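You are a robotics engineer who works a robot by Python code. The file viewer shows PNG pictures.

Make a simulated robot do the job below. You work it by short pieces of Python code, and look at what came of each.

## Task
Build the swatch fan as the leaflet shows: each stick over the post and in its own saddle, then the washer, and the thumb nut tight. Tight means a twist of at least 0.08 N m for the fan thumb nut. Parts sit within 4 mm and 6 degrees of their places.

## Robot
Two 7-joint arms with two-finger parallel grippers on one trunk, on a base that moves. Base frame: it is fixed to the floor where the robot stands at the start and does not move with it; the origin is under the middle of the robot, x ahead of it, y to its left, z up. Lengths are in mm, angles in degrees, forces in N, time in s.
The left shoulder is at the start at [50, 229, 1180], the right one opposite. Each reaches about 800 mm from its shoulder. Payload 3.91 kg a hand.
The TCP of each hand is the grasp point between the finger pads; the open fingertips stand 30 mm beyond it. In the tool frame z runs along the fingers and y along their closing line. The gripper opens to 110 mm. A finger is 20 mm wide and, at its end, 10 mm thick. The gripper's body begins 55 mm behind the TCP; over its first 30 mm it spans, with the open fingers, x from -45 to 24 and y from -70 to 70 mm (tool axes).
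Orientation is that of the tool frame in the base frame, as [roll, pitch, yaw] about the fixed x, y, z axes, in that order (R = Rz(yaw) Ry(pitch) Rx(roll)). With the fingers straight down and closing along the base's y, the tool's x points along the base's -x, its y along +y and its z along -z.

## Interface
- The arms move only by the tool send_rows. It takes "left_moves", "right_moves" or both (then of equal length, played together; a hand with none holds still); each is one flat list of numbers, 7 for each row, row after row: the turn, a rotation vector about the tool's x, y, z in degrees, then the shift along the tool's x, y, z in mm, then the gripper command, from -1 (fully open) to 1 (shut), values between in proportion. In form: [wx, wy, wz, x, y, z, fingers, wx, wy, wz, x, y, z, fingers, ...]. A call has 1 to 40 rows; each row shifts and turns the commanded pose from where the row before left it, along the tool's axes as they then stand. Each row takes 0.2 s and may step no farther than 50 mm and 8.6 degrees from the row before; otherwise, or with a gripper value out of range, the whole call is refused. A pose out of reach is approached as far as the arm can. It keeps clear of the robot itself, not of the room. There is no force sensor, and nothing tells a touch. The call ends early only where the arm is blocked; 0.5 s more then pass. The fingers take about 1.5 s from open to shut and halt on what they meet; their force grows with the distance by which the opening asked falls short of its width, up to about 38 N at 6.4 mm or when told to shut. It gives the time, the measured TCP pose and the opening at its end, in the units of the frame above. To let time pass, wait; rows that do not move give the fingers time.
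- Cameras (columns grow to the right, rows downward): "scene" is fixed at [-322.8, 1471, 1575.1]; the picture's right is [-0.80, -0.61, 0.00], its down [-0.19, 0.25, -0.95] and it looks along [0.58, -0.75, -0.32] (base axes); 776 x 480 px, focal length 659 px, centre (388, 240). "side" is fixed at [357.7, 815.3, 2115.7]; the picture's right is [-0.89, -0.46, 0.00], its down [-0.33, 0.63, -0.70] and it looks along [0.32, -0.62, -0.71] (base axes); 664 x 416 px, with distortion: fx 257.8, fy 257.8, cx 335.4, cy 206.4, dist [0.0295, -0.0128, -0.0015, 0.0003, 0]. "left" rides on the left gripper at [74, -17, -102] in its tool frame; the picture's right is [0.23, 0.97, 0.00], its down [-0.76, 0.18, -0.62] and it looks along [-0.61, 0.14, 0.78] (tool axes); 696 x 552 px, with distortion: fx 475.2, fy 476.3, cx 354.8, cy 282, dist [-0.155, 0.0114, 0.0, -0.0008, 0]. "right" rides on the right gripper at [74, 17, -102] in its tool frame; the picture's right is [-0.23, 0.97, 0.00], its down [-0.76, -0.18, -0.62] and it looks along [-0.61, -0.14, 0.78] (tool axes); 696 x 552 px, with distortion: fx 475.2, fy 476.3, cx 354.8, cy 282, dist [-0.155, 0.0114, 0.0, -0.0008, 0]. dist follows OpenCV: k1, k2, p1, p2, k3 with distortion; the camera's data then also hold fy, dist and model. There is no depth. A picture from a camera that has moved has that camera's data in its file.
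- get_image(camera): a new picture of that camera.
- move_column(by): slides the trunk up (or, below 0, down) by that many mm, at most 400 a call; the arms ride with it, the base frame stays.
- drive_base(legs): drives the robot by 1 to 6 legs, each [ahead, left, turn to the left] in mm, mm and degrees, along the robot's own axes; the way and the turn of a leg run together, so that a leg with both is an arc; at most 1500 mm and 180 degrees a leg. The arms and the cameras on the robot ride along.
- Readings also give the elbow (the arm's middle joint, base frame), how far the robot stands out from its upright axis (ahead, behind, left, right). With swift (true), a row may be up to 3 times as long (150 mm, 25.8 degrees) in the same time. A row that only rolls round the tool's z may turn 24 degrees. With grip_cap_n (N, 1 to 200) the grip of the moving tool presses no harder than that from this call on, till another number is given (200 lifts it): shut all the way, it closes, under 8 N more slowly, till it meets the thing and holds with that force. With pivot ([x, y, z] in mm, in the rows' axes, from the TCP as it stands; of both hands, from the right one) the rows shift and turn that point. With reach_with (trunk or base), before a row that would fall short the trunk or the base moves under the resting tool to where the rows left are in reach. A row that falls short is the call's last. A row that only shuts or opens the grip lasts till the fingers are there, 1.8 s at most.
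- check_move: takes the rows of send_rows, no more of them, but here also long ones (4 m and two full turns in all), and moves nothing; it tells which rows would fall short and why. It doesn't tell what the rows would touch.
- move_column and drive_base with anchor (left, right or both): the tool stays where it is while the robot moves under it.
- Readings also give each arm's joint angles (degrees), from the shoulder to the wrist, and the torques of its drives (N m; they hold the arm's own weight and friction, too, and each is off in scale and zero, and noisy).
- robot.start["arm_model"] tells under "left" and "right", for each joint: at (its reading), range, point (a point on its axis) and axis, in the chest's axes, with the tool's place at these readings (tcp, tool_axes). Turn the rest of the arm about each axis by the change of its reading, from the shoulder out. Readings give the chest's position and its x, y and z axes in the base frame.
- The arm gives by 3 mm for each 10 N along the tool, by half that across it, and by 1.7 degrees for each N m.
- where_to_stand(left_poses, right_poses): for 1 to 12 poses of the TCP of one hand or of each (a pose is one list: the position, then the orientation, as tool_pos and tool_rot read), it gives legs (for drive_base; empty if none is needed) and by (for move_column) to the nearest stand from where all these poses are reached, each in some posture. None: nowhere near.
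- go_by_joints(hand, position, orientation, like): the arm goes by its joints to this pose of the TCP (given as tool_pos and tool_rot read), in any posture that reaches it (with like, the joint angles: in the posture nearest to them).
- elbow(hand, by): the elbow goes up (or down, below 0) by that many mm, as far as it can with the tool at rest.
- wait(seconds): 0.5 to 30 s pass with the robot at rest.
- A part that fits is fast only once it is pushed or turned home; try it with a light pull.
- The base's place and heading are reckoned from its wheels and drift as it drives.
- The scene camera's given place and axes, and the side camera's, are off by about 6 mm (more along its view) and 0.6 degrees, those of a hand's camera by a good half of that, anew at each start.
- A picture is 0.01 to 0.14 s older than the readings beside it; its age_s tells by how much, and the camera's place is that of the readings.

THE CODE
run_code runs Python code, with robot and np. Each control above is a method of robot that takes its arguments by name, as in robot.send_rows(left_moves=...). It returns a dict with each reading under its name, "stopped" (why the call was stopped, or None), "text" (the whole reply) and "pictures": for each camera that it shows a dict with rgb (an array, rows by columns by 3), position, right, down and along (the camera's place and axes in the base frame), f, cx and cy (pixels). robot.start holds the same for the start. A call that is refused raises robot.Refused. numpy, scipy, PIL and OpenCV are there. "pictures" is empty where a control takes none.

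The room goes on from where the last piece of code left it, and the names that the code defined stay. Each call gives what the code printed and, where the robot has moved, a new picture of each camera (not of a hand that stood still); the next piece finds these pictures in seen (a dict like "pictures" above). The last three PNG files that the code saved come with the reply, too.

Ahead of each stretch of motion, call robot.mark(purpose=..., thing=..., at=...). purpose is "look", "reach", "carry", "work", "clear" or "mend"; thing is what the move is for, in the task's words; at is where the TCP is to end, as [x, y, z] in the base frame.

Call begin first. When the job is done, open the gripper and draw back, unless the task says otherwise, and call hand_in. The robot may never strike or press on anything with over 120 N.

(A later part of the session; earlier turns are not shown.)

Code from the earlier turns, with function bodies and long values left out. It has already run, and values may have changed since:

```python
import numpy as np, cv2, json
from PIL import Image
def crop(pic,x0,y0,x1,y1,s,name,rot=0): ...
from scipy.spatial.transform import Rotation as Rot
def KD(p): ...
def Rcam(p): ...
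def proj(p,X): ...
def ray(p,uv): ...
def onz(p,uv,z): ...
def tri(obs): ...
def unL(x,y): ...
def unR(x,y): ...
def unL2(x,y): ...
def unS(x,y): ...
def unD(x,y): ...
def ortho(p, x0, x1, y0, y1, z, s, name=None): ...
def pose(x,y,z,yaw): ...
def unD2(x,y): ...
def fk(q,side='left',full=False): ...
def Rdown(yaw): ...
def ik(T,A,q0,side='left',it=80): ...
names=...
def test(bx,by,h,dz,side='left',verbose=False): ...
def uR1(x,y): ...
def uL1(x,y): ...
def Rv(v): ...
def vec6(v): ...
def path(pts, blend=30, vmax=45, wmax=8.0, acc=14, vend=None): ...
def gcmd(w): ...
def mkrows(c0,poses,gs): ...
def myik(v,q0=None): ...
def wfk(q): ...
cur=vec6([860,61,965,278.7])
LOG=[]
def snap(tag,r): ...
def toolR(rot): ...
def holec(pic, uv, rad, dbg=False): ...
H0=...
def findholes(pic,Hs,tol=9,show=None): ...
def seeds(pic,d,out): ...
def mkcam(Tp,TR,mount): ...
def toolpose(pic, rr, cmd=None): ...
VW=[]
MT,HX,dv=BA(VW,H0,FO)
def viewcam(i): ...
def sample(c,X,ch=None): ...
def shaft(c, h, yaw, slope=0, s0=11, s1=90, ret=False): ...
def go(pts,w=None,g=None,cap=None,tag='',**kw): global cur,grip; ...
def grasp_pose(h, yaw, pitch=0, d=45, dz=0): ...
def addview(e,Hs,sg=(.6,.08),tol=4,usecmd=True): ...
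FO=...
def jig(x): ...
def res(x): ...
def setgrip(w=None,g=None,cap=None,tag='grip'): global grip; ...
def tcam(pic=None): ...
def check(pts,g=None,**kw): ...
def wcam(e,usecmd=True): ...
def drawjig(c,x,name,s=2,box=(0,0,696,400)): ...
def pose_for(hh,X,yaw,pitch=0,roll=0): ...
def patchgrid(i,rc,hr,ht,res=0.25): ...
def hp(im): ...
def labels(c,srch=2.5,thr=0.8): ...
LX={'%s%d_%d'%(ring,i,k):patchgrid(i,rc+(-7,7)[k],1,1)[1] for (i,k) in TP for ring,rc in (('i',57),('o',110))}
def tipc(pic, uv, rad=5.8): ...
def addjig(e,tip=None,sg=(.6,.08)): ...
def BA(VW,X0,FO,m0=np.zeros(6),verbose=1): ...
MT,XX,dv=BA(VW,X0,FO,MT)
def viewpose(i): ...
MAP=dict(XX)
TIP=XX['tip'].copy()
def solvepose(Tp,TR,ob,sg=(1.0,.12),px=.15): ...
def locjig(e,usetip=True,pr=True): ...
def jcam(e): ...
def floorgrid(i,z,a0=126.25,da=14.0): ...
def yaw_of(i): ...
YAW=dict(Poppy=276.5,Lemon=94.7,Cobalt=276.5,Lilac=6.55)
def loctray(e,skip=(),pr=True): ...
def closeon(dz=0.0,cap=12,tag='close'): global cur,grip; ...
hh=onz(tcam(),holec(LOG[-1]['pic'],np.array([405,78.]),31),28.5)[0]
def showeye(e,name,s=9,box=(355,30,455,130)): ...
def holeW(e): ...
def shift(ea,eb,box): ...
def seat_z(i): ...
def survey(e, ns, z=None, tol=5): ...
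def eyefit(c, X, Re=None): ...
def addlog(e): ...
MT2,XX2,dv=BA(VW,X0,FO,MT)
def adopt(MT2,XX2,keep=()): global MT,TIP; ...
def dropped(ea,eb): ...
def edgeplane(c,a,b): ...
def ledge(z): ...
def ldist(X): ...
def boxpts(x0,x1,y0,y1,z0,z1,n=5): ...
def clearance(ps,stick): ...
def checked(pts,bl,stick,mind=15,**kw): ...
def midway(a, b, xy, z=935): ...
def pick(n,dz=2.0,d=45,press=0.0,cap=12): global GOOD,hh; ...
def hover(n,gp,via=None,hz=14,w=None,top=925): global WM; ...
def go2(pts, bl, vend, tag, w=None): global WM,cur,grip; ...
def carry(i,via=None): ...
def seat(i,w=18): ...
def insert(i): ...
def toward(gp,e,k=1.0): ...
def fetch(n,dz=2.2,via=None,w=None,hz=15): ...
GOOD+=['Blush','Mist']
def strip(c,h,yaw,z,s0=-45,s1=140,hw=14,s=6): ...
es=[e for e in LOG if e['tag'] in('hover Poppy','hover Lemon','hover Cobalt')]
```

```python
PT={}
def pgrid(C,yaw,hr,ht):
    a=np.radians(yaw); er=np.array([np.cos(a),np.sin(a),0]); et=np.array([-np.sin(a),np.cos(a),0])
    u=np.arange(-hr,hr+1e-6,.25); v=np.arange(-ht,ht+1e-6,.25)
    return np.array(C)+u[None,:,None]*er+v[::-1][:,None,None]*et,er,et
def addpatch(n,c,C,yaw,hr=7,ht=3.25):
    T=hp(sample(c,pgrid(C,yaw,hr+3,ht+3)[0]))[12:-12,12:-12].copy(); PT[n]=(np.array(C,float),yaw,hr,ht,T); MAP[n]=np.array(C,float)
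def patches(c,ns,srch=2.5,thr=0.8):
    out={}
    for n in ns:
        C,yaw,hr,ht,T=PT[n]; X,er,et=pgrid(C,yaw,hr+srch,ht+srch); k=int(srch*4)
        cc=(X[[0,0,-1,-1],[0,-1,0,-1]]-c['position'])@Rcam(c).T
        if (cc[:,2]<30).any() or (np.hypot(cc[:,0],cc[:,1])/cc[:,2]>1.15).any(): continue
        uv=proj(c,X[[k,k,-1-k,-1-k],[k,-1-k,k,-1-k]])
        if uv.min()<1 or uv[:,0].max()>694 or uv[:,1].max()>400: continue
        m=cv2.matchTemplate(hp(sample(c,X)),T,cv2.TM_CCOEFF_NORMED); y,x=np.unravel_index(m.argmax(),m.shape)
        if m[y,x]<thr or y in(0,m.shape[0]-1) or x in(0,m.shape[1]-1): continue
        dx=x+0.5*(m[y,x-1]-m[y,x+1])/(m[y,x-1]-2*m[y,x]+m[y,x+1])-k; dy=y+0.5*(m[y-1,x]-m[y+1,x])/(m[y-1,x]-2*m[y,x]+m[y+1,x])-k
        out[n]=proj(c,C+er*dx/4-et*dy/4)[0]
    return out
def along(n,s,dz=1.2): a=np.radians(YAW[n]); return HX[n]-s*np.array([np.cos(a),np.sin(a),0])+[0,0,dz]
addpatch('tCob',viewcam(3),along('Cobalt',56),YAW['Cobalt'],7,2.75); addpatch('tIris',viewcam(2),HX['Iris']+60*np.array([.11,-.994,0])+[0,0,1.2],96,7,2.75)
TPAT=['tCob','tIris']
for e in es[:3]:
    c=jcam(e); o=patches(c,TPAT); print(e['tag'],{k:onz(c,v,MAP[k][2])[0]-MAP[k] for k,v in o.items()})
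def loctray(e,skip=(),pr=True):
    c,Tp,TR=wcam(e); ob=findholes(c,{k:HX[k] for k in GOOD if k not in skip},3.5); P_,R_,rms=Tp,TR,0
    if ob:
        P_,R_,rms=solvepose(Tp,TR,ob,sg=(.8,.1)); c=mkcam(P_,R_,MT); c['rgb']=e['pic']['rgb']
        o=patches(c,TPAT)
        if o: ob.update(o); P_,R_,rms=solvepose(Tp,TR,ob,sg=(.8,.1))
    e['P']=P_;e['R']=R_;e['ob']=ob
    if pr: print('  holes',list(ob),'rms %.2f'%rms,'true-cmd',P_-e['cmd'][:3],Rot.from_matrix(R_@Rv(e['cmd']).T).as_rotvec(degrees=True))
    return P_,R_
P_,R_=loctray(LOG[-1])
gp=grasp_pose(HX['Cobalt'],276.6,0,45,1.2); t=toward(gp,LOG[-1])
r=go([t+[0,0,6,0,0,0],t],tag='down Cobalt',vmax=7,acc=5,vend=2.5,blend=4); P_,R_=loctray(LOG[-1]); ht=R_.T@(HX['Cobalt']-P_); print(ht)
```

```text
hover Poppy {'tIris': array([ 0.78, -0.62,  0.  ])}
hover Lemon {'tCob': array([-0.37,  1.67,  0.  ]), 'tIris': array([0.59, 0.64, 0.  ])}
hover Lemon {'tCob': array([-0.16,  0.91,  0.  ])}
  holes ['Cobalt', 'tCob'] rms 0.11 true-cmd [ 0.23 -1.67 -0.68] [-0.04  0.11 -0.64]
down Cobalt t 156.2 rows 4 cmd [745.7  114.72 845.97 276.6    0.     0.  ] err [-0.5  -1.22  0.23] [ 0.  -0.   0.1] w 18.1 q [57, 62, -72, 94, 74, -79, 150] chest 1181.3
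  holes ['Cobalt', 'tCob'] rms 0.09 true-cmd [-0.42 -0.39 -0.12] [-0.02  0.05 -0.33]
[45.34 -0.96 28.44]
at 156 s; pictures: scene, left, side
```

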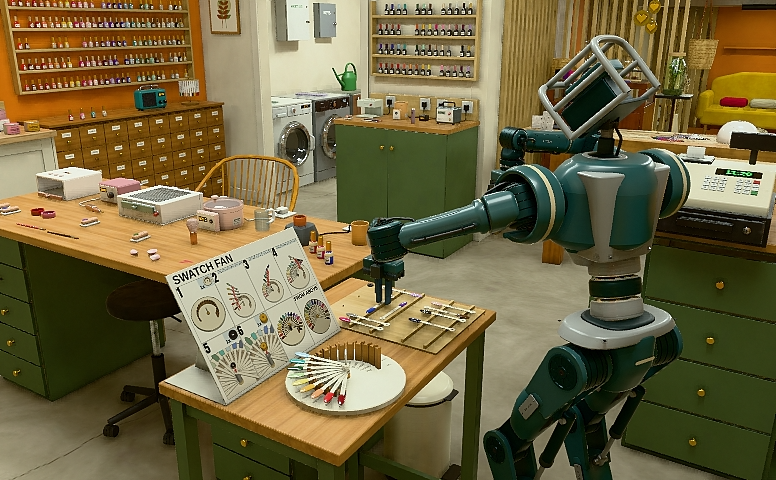

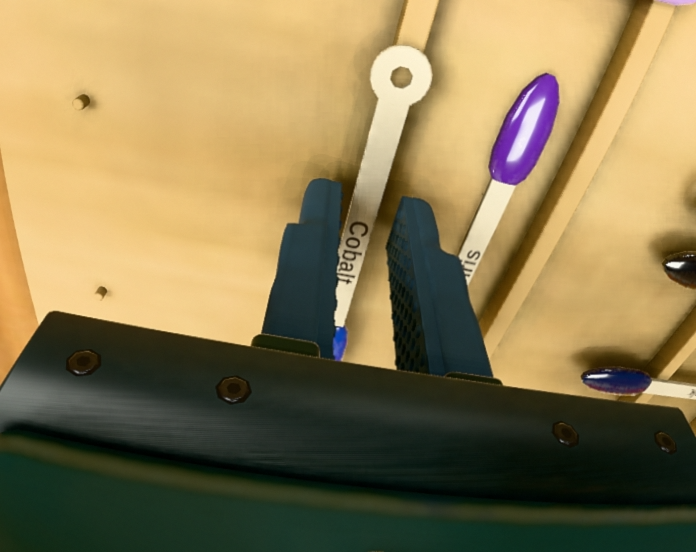

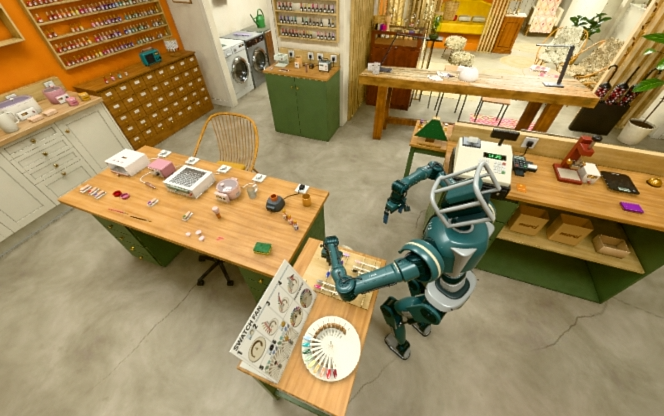

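```python
t=cur.copy(); t[:3]+=Rv(cur)@np.array([0,-0.8,0])
rows=mkrows(cur,[t],1.0)+[0,0,0,0,0,0,1.0]; r=robot.send_rows(left_moves=rows,grip_cap_n=10); cur=t; grip=1.0; snap('close',r); print(r['left_width'],r['stopped'])
GOOD.remove('Cobalt'); TPAT=[]
u=holec(LOG[-1]['pic'],np.array([404,77.]),31); print(u)
robot.mark(purpose='carry',thing='Cobalt stick',at=pose_for(hh,[TIP[0],TIP[1],seat_z(9)],yaw_of(9))[:3].tolist())
r=go([cur+[0,0,12,0,0,0]],tag='lift Cobalt',vmax=6,acc=2,vend=6); u=holec(LOG[-1]['pic'],np.array([404,77.]),31); print(u)
hh=onz(tcam(),u,28.5)[0]; print(hh)
```

```text
8.1 None
[404.4   78.98]
lift Cobalt t 158.5 rows 4 cmd [746.49 114.81 857.97 276.6    0.     0.  ] err [-1.09  0.49 -0.37] [-0.01  0.1   0.1 ] w 8.1 q [58, 63, -71, 94, 75, -81, 150] chest 1181.3
[404.25  78.81]
[45.09  0.05 28.5 ]
at 159 s; pictures: scene, left, side
```

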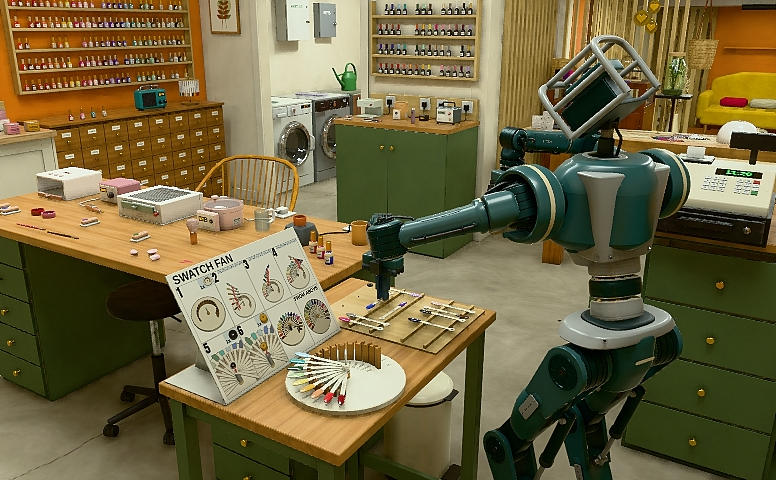

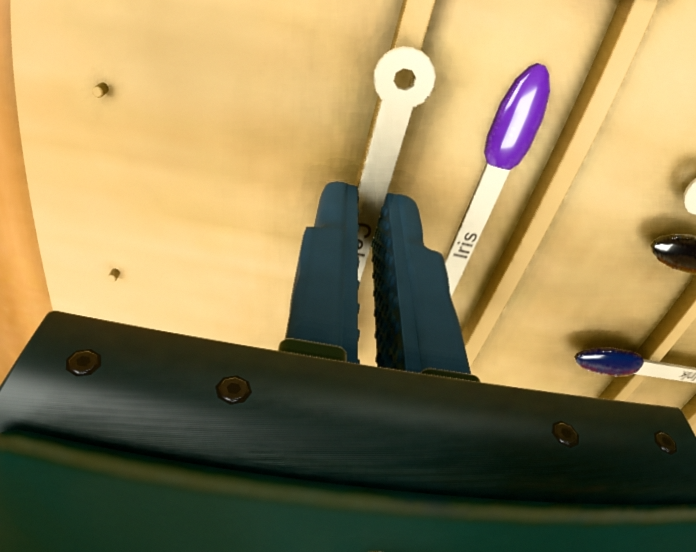

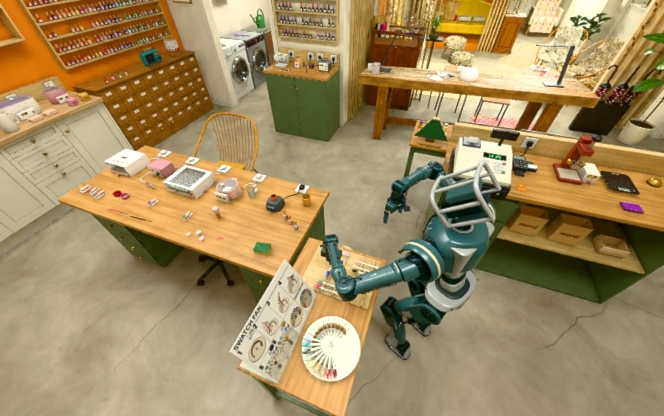

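```python
carry(9,via=(650,320)); r=insert(9)
```

```text
leaflet clearance 50.2
jig9 a t 162.5 rows 18 cmd [598.01 492.55 918.25 180.1    0.     0.  ] err [ 0.69 -0.05  0.25] w 8.1 q [60, 118, -90, 94, 103, -63, -4] chest 1178.4
  n 13 rms 0.06 tip d [0.79 0.53] r 5.2/5.5 n 26 true-cmd [-0.87 -0.08  0.44] [ 0.49 -0.09 -0.07] hole-tip [-0.82  0.33  6.46]
jig9 c t 164.0 rows 6 cmd [598.63 492.31 904.79 180.1    0.     0.  ] err [ 1.77 -0.41 -0.19] [ 0.4  0.1 -0. ] w 8.1 q [60, 116, -92, 93, 103, -61, -4] chest 1178.4
  n 12 rms 0.06 tip d [0.89 0.3 ] r 5.7/6.0 n 34 true-cmd [-0.05  0.11  0.16] [ 0.47 -0.01 -0.03] hole-tip [ 0.58  0.23 -7.21]
at 164 s; pictures: scene, left, side, a.png
```

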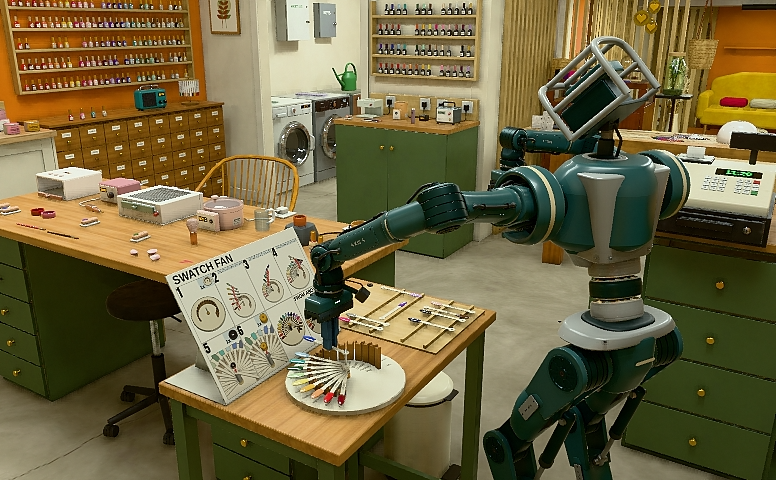

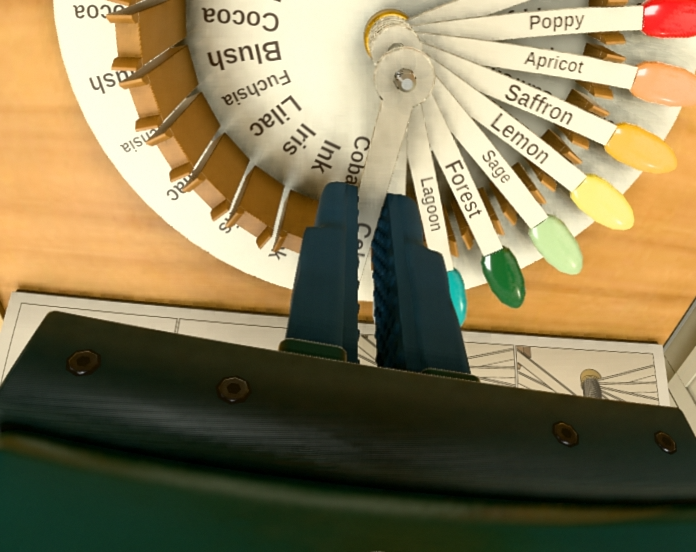

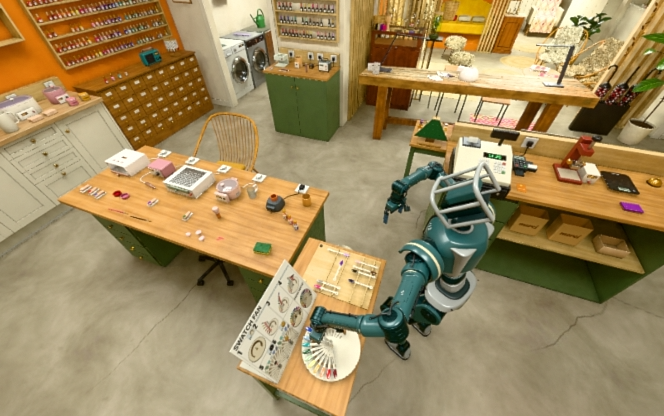

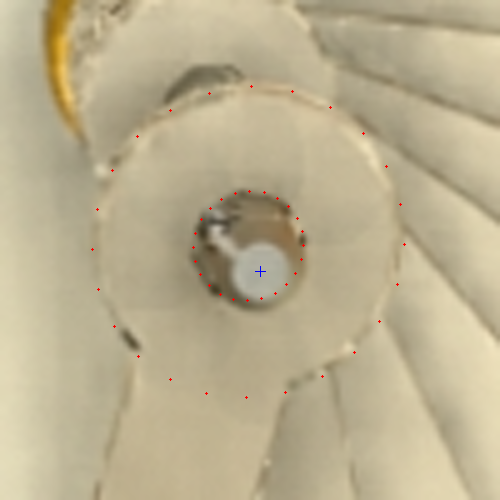

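```python
for e in LOG:
    if e['tag'] in ('jig4 c','jig6 c','jig7 a','jig8 c','jig9 c','jig9 a','jig7 d'): addlog(e)
X0=dict(H0); X0.update({k:v for k,v in MAP.items() if k not in PT and k!='Lemon'}); X0['Lemon']=XX2['Lemon']
keep={k:HX[k].copy() for k in HX}
MT2,XX2,dv=BA(VW,X0,FO,MT,verbose=0); print(MT2,XX2['tip'],np.mean([v[2] for k,v in XX2.items() if k in LX]))
adopt(MT2,XX2); locjig(LOG[-1])
seat(9); crop(LOG[-1]['pic'],250,10,520,370,1.3,'c.png')
fetch('Ink',2.0); pick('Ink',2.0); carry(10); r=insert(10)
```

```text
[ 2.09 -3.59 -2.13  0.18  0.04  0.17] [553.25 492.23 884.23] 815.352529005307
  n 12 rms 0.02 tip d [0.22 0.01] r 5.7/6.0 n 33 true-cmd [0.54 0.06 0.21] [ 0.31  0.03 -0.04] hole-tip [ 0.81  0.29 -7.71]
jig9 d t 165.5 rows 6 cmd [598.14 492.13 877.55 180.1    0.     0.  ] err [ 1.06  0.17 -0.05] [ 0.4  0.1 -0. ] w 8.1 q [60, 114, -96, 91, 103, -56, -4] chest 1178.4
  n 7 rms 0.02  true-cmd [0.84 0.1  0.12] [ 0.24  0.03 -0.05] hole-tip [  0.63   0.13 -35.04]
  above seat 0.6 tips above previous 0.3
open9 t 166.0 w 17.9 err [ 1.26 -0.13 -0.05] None
  leaflet clearance 119.3
hover Ink t 169.3 rows 14 cmd [539.51 147.84 860.4  186.5    0.     0.  ] err [ 0.49 -1.04 -0.9 ] w 17.9 q [46, 87, -79, 139, 63, -71, 85] chest 1178.9
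  holes ['Ink'] rms 0.01 true-cmd [-0.51 -0.81 -0.86] [-0.    0.06 -0.24]
  Ink [494.8  142.75 817.4 ] moved [ 0. -0.] [186.45   0.06   8.89  63.  ]
down Ink t 170.3 rows 4 cmd [539.52 148.12 845.15 186.45   0.     0.  ] err [-0.12 -2.62 -0.15] [-0.02  0.2  -0.25] w 17.9 q [45, 86, -80, 137, 60, -69, 86] chest 1178.9
  holes ['Ink'] rms 0.00 true-cmd [-0.73 -0.77 -0.15] [-0.01  0.11 -0.21]
  hole in tool [44.17  0.2  27.68]
close t 171.5 w 8.1 err [-0.32 -2.52 -0.15] tq [4.64 6.21 3.5  3.65 0.03 0.23 0.05] None
  hh [44.03 -0.06 27.68]
  leaflet clearance 71.8
jig10 a t 174.8 rows 14 cmd [596.01 481.81 918.02 166.1    0.     0.  ] err [ 0.69 -1.11 -0.62] w 8.1 q [58, 118, -89, 96, 103, -62, -17] chest 1176.7
  n 9 rms 0.02 tip d [-0.16 -0.25] r 5.3/5.5 n 28 true-cmd [-0.25 -0.16 -0.4 ] [ 0.01  0.   -0.11] hole-tip [-0.23  0.03  5.7 ]
jig10 c t 176.3 rows 6 cmd [596.18 481.79 905.32 166.1    0.     0.  ] err [ 0.62  0.51 -0.92] [-0.02 -0.1  -0.  ] w 8.1 q [58, 117, -91, 95, 103, -60, -17] chest 1176.7
  n 9 rms 0.02 tip d [ 0.13 -0.46] r 5.7/5.9 n 34 true-cmd [-0.31  0.25 -0.64] [ 0.04  0.06 -0.06] hole-tip [-0.15  0.39 -7.19]
at 176 s; pictures: scene, left, side, c.png, b.png, a.png
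```

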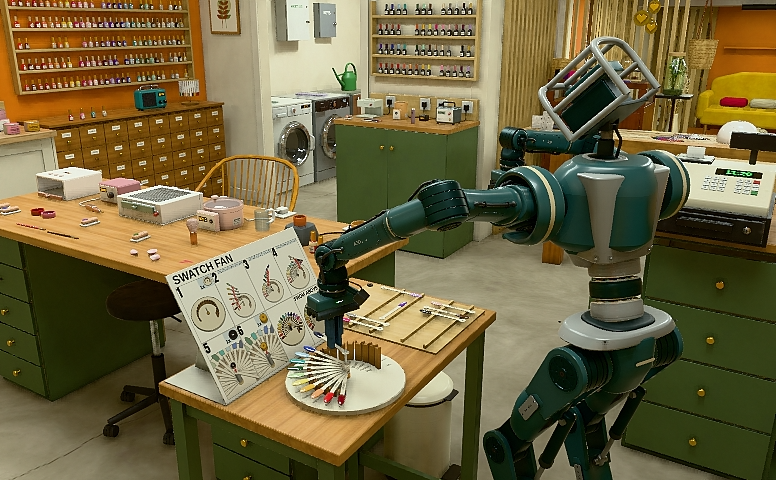

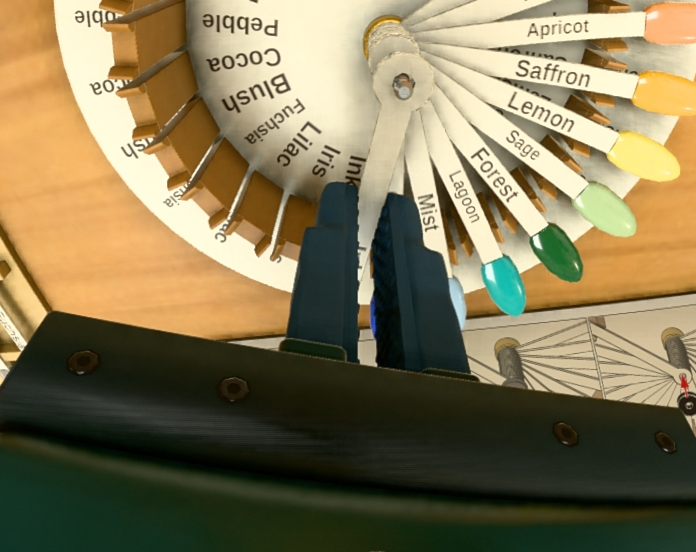

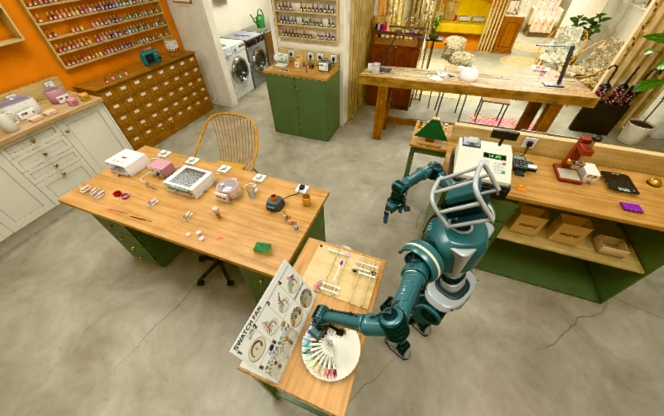

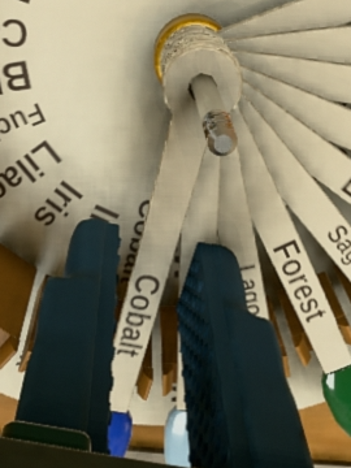

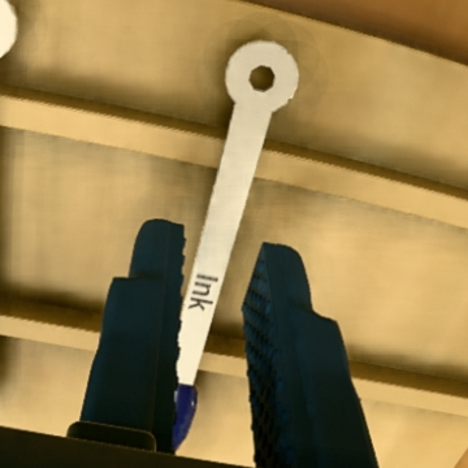

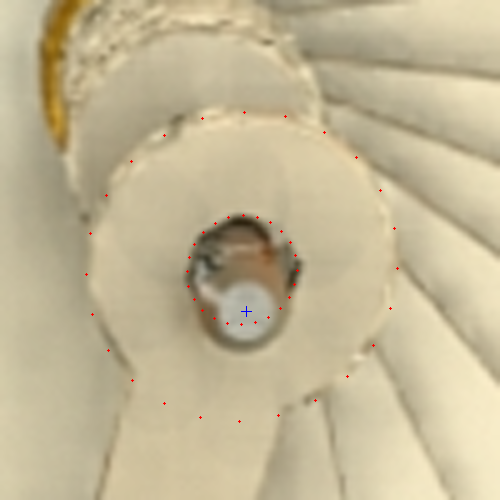

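```python
def seat_z(i): return 827.55+2.4*i
JV=[e for e in LOG if e['tag'].startswith('jig') and e['tag'][-1] in 'acd' and int(e['tag'][3:-2])>=3]
for e in JV: locjig(e,usetip=e['tag'][-1]!='d',pr=False)
SP=[]
def addstick(j,src):
    a=np.radians(yaw_of(j)-180); C=np.r_[TIP[:2]+61*np.array([np.cos(a),np.sin(a)]),seat_z(j)+.3]
    n='s%d'%j; addpatch(n,jcam(src),C,yaw_of(j),9,2.75); obs=[]
    for e in JV:
        if int(e['tag'][3:-2])>j+1:
            o=patches(jcam(e),[n],thr=.85)
            if o: obs.append((jcam(e),o[n]))
    if len(obs)>=4:
        X,rs=tri(obs); print(names[j],len(obs),'z-seat',round(X[2]-seat_z(j),2),'rms',round(float(np.sqrt(np.mean(np.square(rs)))),2))
        if np.ptp([c['position'] for c,u in obs],axis=0).max()>25: MAP[n]=X
    if n not in SP: SP.append(n)
for j in range(8):
    src=[e for e in JV if e['tag']=='jig%d c'%min(j+4,10)][0]; addstick(j,src)
```

```text
Garnet 18 z-seat 0.16 rms 0.08
Poppy 20 z-seat 0.25 rms 0.09
Apricot 19 z-seat 0.31 rms 0.09
Saffron 16 z-seat -0.1 rms 0.15
Lemon 13 z-seat -0.69 rms 0.29
Sage 10 z-seat 0.38 rms 0.06
Forest 7 z-seat 0.44 rms 0.04
Lagoon 4 z-seat 0.2 rms 0.03
at 176 s; pictures: none, as the robot has not moved
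```

```python
SP=[]
def addstick(j,src):
    a=np.radians(yaw_of(j)-180); C=np.r_[TIP[:2]+61*np.array([np.cos(a),np.sin(a)]),seat_z(j)+.25]
    n='s%d'%j; addpatch(n,jcam(src),C,yaw_of(j),9,2.75)
    if n not in SP: SP.append(n)
for j in range(2,8): addstick(j,LOG[-1])
def locjig(e,usetip=True,pr=True):
    c,Tp,TR=wcam(e); ob=labels(c,3.0); ob.update(patches(c,SP,3.0,.85)); rms=0
    P_,R_=Tp,TR
    if len(ob)>=2: P_,R_,rms=solvepose(Tp,TR,ob)
    c=mkcam(P_,R_,MT); msg=''
    if usetip:
        u=proj(c,TIP)[0]; rad=1.5*475/((TIP-c['position'])@c['along']); t=tipc(e['pic'],u,rad); msg='tip d %s r %.1f/%.1f n %d'%(t[0]-u,t[1],rad,t[2])
        if t[2]>=22 and np.linalg.norm(t[0]-u)<3:
            ob['tip']=t[0]; P_,R_,rms=solvepose(Tp,TR,ob)
    e['P']=P_;e['R']=R_;e['ob']=ob
    if pr: print('  n',len(ob),'rms %.2f'%rms,msg,'true-cmd',P_-e['cmd'][:3],'hole-tip',P_+R_@hh-TIP)
    return P_,R_
locjig(LOG[-1])
seat(10); crop(LOG[-1]['pic'],250,10,520,370,1.3,'c.png')
YAW['Iris']=shaft(viewcam(2),HX['Iris'],96,0,11,88)[0]; print(YAW['Iris'],HX['Iris'])
fetch('Iris',1.2,hz=16); pick('Iris',1.2,press=0.9); carry(11,via=(640,300)); r=insert(11); addstick(8,LOG[-1])
```

```text
n 15 rms 0.02 tip d [ 0.14 -0.19] r 5.7/5.9 n 34 true-cmd [-0.31  0.25 -0.63] hole-tip [-0.16  0.39 -7.19]
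jig10 d t 177.5 rows 5 cmd [596.27 481.55 880.81 166.1    0.     0.  ] err [ 0.93 -1.05 -0.41] [-0.02 -0.1  -0.  ] w 8.1 q [60, 115, -96, 94, 102, -56, -16] chest 1176.8
  n 10 rms 0.02  true-cmd [ 0.26 -0.15 -0.32] hole-tip [  0.55  -0.27 -31.43]
  above seat 1.25 tips above previous 0.13
open10 t 178.1 w 18.1 err [ 0.93 -1.05 -0.41] None
96.0765051578199 [693.87 184.28 807.56]
  leaflet clearance 92.4
hover Iris t 181.6 rows 15 cmd [698.64 139.53 852.36  96.08   0.     0.  ] err [ 1.56 -2.33 -0.56] w 18.1 q [55, 71, -74, 105, 74, -77, -26] chest 1181.3
  holes ['Iris', 'Cocoa'] rms 0.01 true-cmd [ 0.65 -1.68 -1.07] [0.12 0.   0.02]
  Iris [693.87 184.28 807.56] moved [-0.  0.] [95.99  0.01  8.66 27.  ]
down Iris t 182.6 rows 4 cmd [698.11 140.2  835.21  95.99   0.     0.  ] err [ 0.99 -0.7  10.39] [-0.03  0.3  -0.19] w 18.4 q [54, 71, -74, 104, 74, -76, -28] chest 1181.0
  holes ['Iris'] rms 0.01 true-cmd [ 1.12 -1.46  7.09] [-0.02  0.2  -0.15]
  hole in tool [45.85 -0.58 34.74]
Traceback (most recent call last):
  File "code68", line 23, in <module>
    fetch('Iris',1.2,hz=16); pick('Iris',1.2,press=0.9); carry(11,via=(640,300)); r=insert(11); addstick(8,LOG[-1])
                             ~~~~^^^^^^^^^^^^^^^^^^^^^^
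  File "code54", line 8, in pick
    if n not in LOG[-1]['ob'] or abs(ht[1])>2.5 or ht[2]>30-dz+1.6 or ht[2]>29.6: raise RuntimeError('grasp pose off')
                                                                                  ^^^^^^^^^^^^^^^^^^^^^^^^^^^^^^^^^^^^
RuntimeError: grasp pose off
at 183 s; pictures: scene, left, side, a.png, c.png, b.png
```

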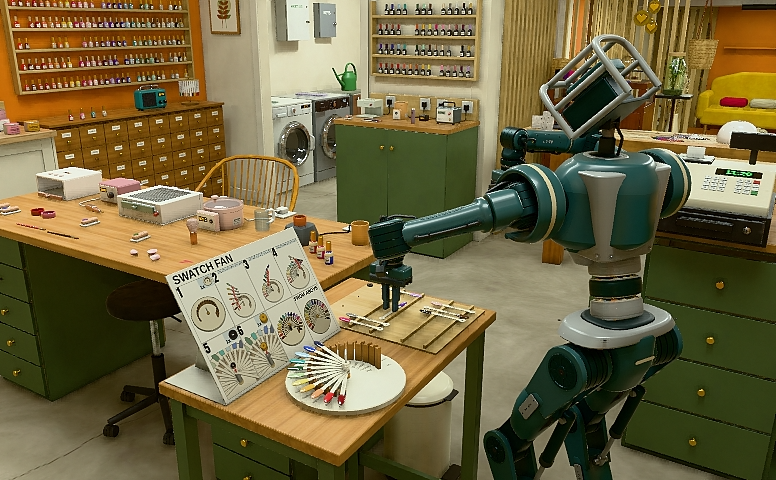

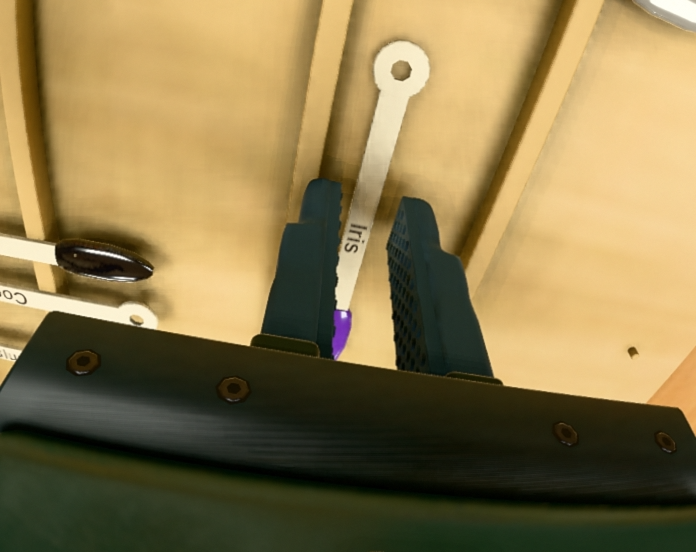

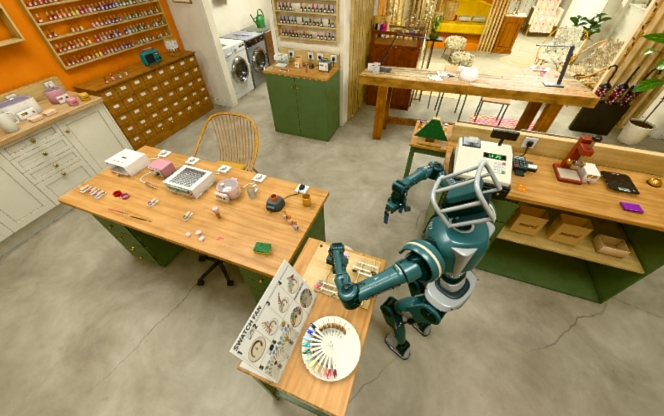

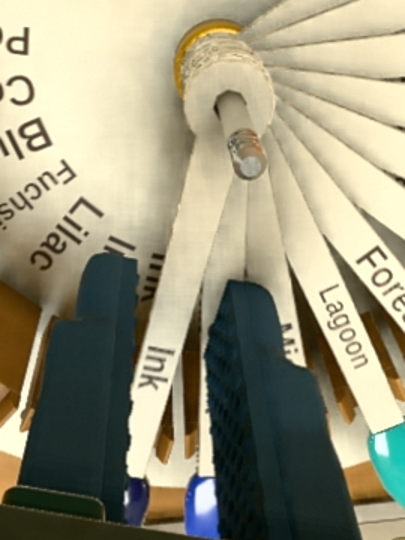

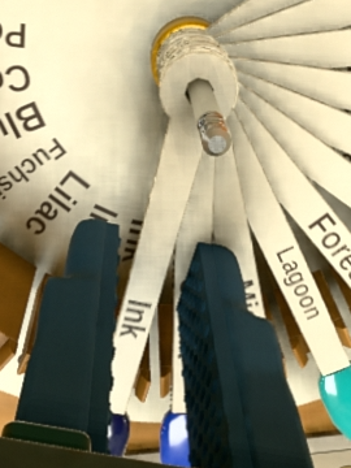

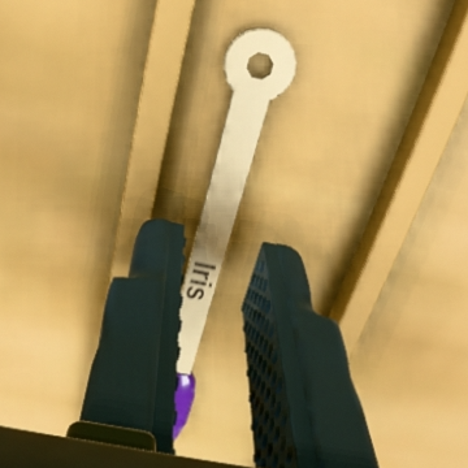

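```python
eH=LOG[-2]; print(LOG[-1]['tq'],eH['tq'])
robot.mark(purpose='mend',thing='Iris stick',at=(cur[:3]+[0,0,15]).tolist())
r=go([cur+[0,0,15,0,0,0]],tag='up Iris',vmax=8,acc=8); P_,R_=loctray(LOG[-1])
ims=[strip(jcam(e),HX['Iris'],YAW['Iris'],z,-15,110,26,7) for e,z in ((eH,816.4),(LOG[-1],816.4))]
Image.fromarray(np.vstack(ims)).save('a.png')
c=jcam(eH); ex=np.array([np.cos(np.radians(96)),np.sin(np.radians(96)),0]); ey=np.array([-ex[1],ex[0],0])
for s in (0,15,25):
    t=np.arange(5,28,1.); print(s,sample(c,(np.r_[HX['Iris'][:2],816.4]-s*ex+t[:,None]*ey)[None],0)[0].round().astype(int).tolist())
```

```text
[ 1.29  3.36 -0.4   0.62 -0.63  0.83 -0.03] [ 8.11  5.4   4.97  2.16 -0.15  0.21  0.07]
up Iris t 183.5 rows 2 cmd [698.11 140.2  850.21  95.99   0.     0.  ] err [-0.01  0.2   1.29] [ 0.19  0.12 -0.19] w 18.2 q [54, 71, -73, 106, 74, -76, -27] chest 1181.1
  holes ['Iris', 'Cocoa'] rms 0.04 true-cmd [-0.96 -0.01 -0.1 ] [ 0.16  0.03 -0.37]
0 [241, 242, 240, 236, 170, 173, 187, 190, 182, 166, 145, 130, 121, 192, 223, 224, 223, 226, 228, 230, 213, 145, 153]
15 [221, 134, 162, 178, 187, 193, 190, 183, 177, 158, 132, 120, 106, 192, 214, 213, 212, 212, 215, 217, 180, 147, 160]
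25 [207, 126, 149, 165, 171, 178, 175, 162, 156, 130, 106, 86, 76, 172, 190, 195, 195, 197, 200, 201, 173, 153, 163]
at 183 s; pictures: scene, left, side, a.png
```

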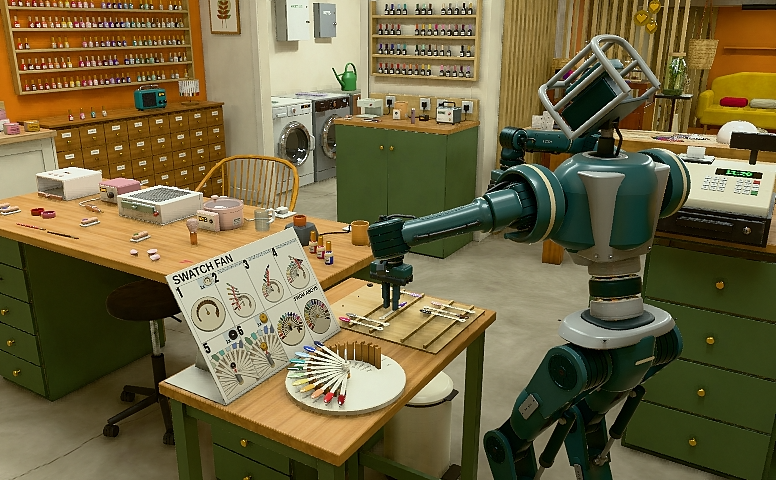

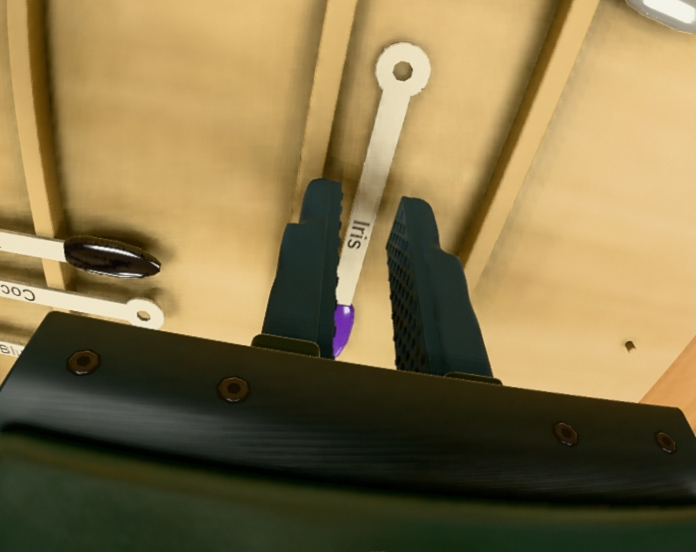

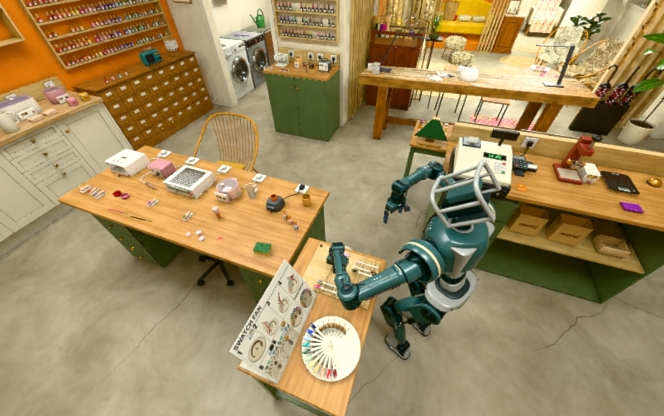

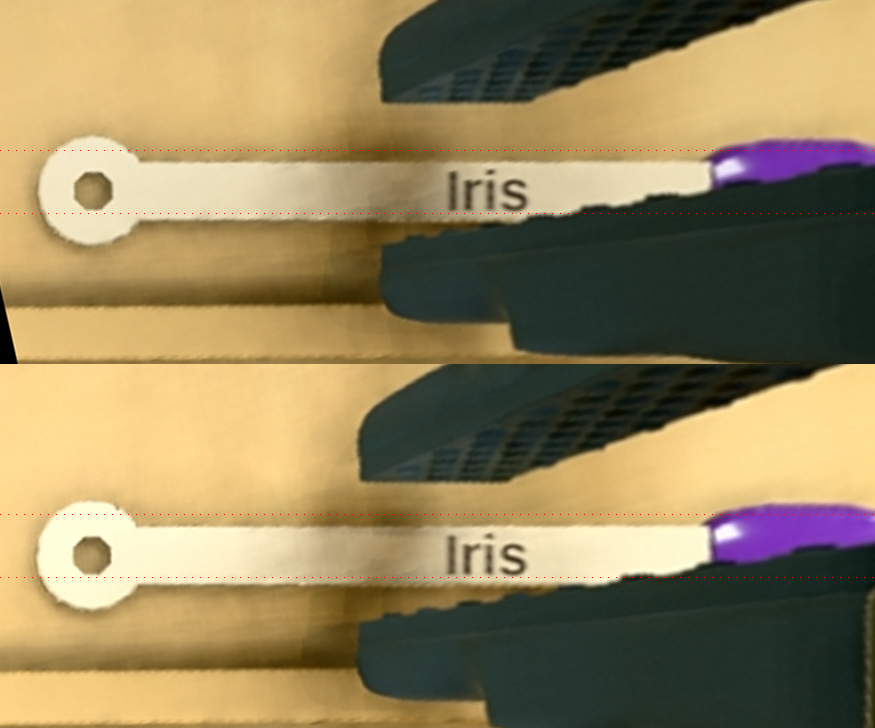

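```python
def gpose(n,y,dz): 
    v=vec6([0,0,0,YAW[n]]); v[:3]=HX[n]-Rv(v)@np.array([45,y,30-dz]); return v
robot.mark(purpose='reach',thing='Iris stick',at=gpose('Iris',-1.1,1.2)[:3].tolist())
t=gpose('Iris',-3.0,1.2-4.8); t[0]+=0.2
r=go([t+[0,0,7,0,0,0],t],w=14,tag='low Iris',vmax=3.5,acc=2,vend=2,blend=2); P_,R_=loctray(LOG[-1]); print(R_.T@(HX['Iris']-P_))
```

```text
low Iris t 184.8 rows 4 cmd [701.75 139.84 841.16  95.99   0.     0.  ] err [ 0.45 -1.64  0.24] [ 0.29  0.13 -0.19] w 14.6 q [53, 70, -74, 104, 74, -76, -28] chest 1181.3
  holes ['Iris'] rms 0.01 true-cmd [-0.53 -0.25 -0.08] [ 0.19  0.08 -0.2 ]
[45.08 -2.77 33.68]
at 185 s; pictures: scene, left, side
```

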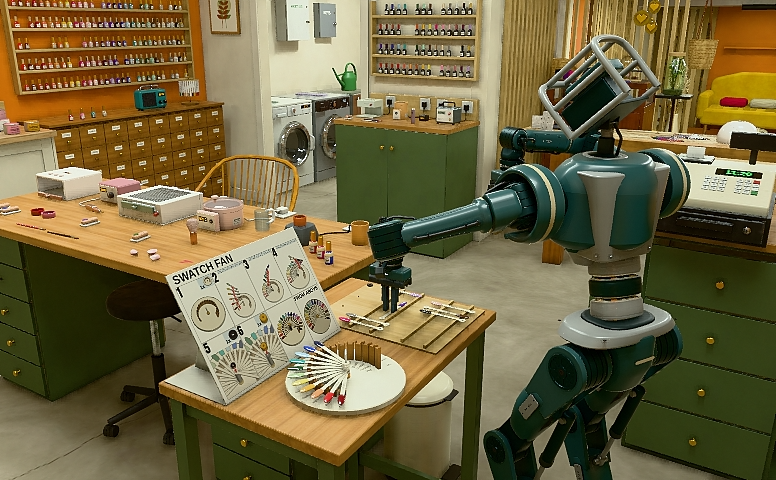

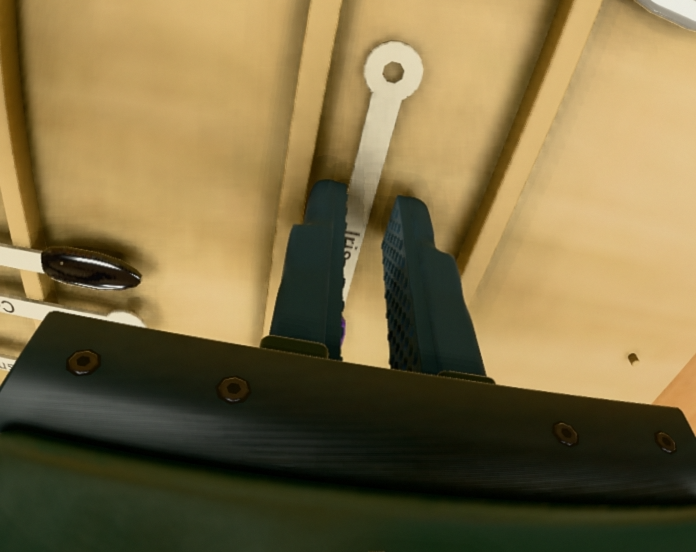

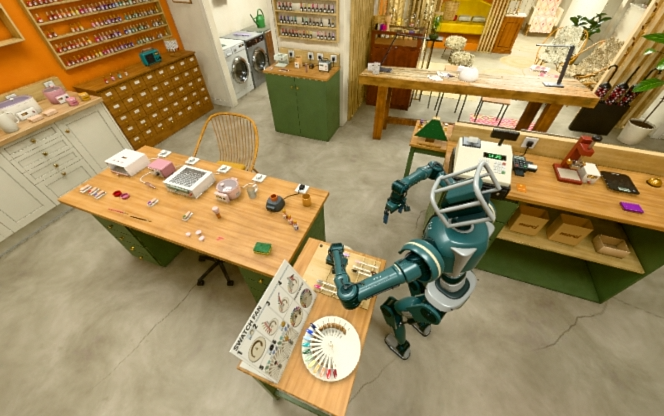

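```python
a=cur.copy(); a[:3]+=Rv(cur)@np.array([0,-1.45,0.5]); b=a+[0,0,-5.4,0,0,0]
r=go([a,b],tag='down Iris',vmax=2.2,acc=1.5,vend=2,blend=.5); P_,R_=loctray(LOG[-1]); ht=R_.T@(HX['Iris']-P_); print(ht,LOG[-2]['tq'],LOG[-1]['tq'])
crop(LOG[-1]['pic'],280,30,450,350,2.2,'a.png')
```

```text
down Iris t 185.9 rows 4 cmd [700.31 139.69 835.26  95.99   0.     0.  ] err [-0.71 -1.59  0.24] [ 0.19  0.12 -0.19] w 14.6 q [53, 70, -74, 104, 73, -75, -27] chest 1181.3
  holes ['Iris'] rms 0.00 true-cmd [ 0.06 -0.27  0.41] [ 0.12  0.11 -0.17]
[45.22 -1.87 28.22] [9.   5.3  5.3  2.39 0.03 0.24 0.04] [ 7.52  4.9   4.79  1.6  -0.12  0.41 -0.03]
at 186 s; pictures: scene, left, side, a.png
```

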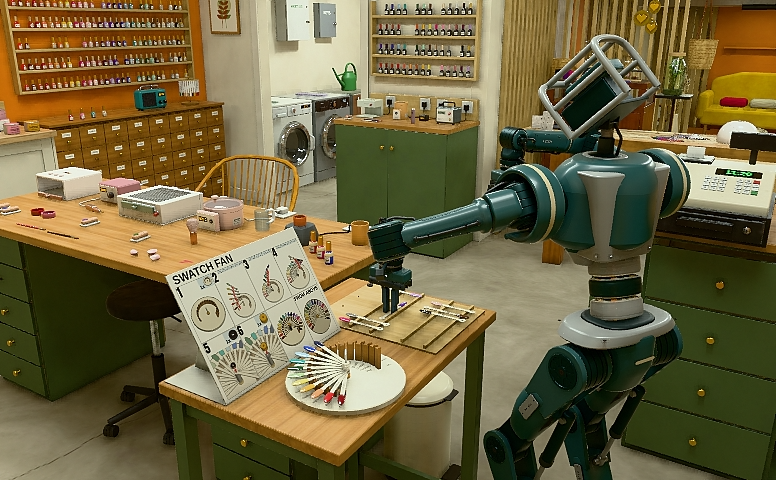

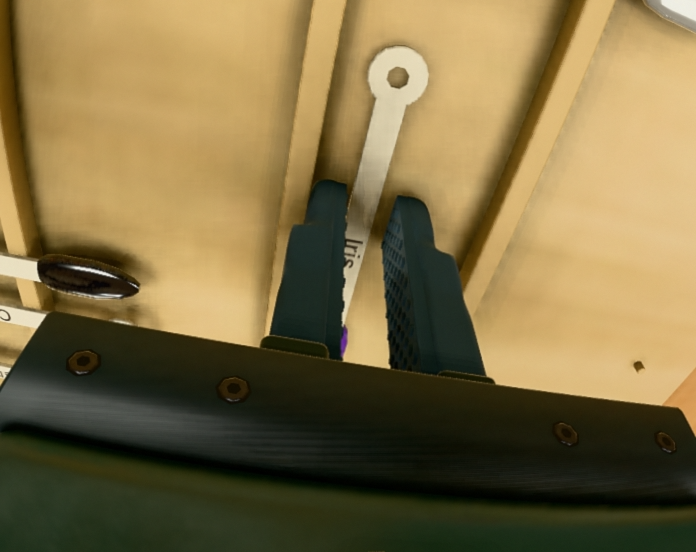

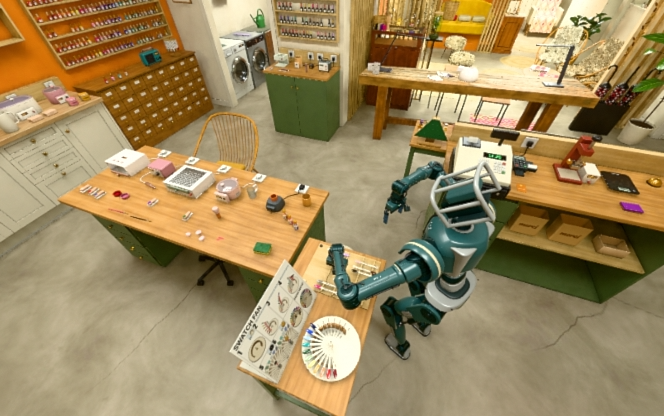

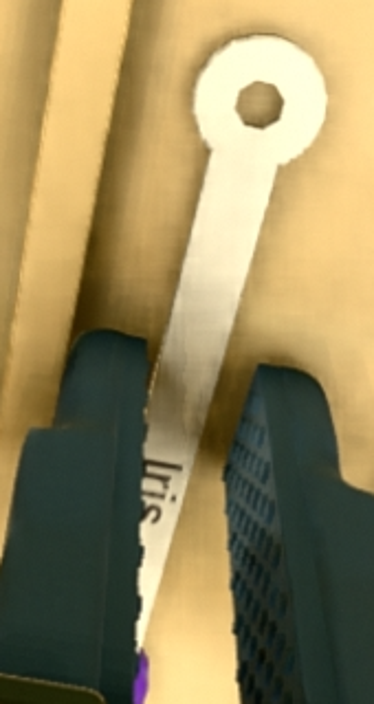

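```python
r=closeon(0,12); GOOD.remove('Iris')
u=holec(LOG[-1]['pic'],np.array([404,78.]),31); hh=onz(tcam(),u,28.5)[0]; print(hh)
assert 7.3<r['left_width']<9 and abs(hh[1])<0.6
carry(11,via=(640,300)); r=insert(11); addstick(8,LOG[-1])
```

```text
close t 186.9 w 8.2 err [-1.21 -1.59  0.24] tq [ 7.97  5.    4.49  1.79 -0.09  0.22  0.  ] None
[45.23  0.05 28.5 ]
  leaflet clearance 83.2
jig11 a t 190.1 rows 14 cmd [593.2  471.12 918.83 152.1    0.     0.  ] err [ 1.    0.28 -0.23] w 8.1 q [58, 119, -89, 99, 102, -61, -28] chest 1178.6
Traceback (most recent call last):
  File "code72", line 5, in <module>
    carry(11,via=(640,300)); r=insert(11); addstick(8,LOG[-1])
    ~~~~~^^^^^^^^^^^^^^^^^^
  File "code56", line 27, in carry
    r=go2(pts,bl,7,'jig%d a'%i); locjig(LOG[-1]); showeye(LOG[-1],'a.png',6); return r
                                 ~~~~~~^^^^^^^^^
  File "code68", line 11, in locjig
    if len(ob)>=2: P_,R_,rms=solvepose(Tp,TR,ob)
                             ~~~~~~~~~^^^^^^^^^^
  File "code32", line 5, in solvepose
    ks=list(ob); X=np.array([MAP[k] for k in ks]); U=np.array([ob[k] for k in ks])
                             ~~~^^^
KeyError: 'i15_1'
at 190 s; pictures: scene, left, side
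```

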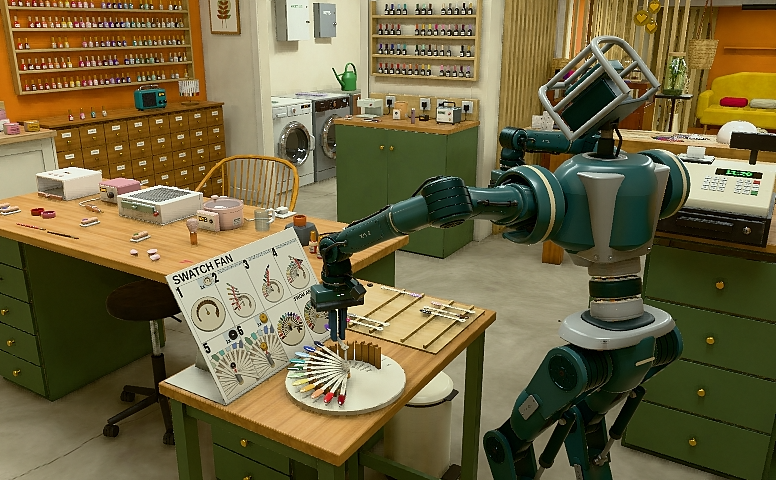

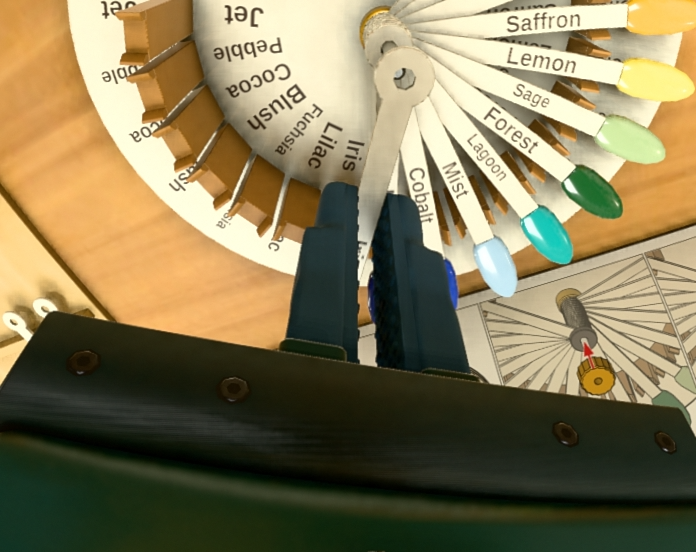

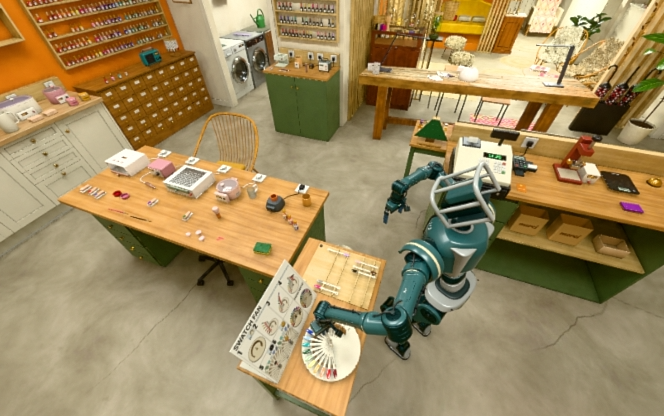

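```python
_labels=labels
def labels(c,srch=2.5,thr=0.8): return {k:v for k,v in _labels(c,srch,thr).items() if k in MAP}
locjig(LOG[-1]); c=jcam(LOG[-1])
for j in (15,16):
    for k,rc in enumerate((50,63)):
        a=np.radians(yaw_of(j)-180); addpatch('d%d_%d'%(j,k),c,np.r_[TIP[:2]+rc*np.array([np.cos(a),np.sin(a)]),815.35],yaw_of(j),6,3.5); SP.append('d%d_%d'%(j,k))
r=insert(11); addstick(8,LOG[-1])
```

```text
n 12 rms 0.04 tip d [-0.04 -0.33] r 5.5/5.5 n 18 true-cmd [0.57 1.13 0.23] hole-tip [0.61 1.49 6.48]
jig11 b t 191.0 rows 2 cmd [592.71 469.93 915.26 152.1    0.     0.  ] err [ 2.19  0.17 -0.36] [-0.05 -0.09 -0.2 ] w 8.1 q [58, 118, -90, 98, 102, -61, -29] chest 1178.6
  n 17 rms 0.04 tip d [-0.36  0.02] r 5.4/5.6 n 37 true-cmd [ 0.99  0.63 -0.25] hole-tip [ 0.57 -0.36  2.25]
jig11 c t 192.0 rows 4 cmd [592.28 470.2  906.01 152.1    0.     0.  ] err [ 1.62 -0.1  -0.71] [-0.   0.  -0.2] w 8.1 q [58, 118, -91, 98, 102, -59, -28] chest 1178.6
  n 16 rms 0.06 tip d [-0.02 -0.22] r 5.6/5.9 n 34 true-cmd [ 1.    0.73 -0.45] hole-tip [ 0.1   0.04 -7.11]
at 192 s; pictures: scene, left, side, a.png
```

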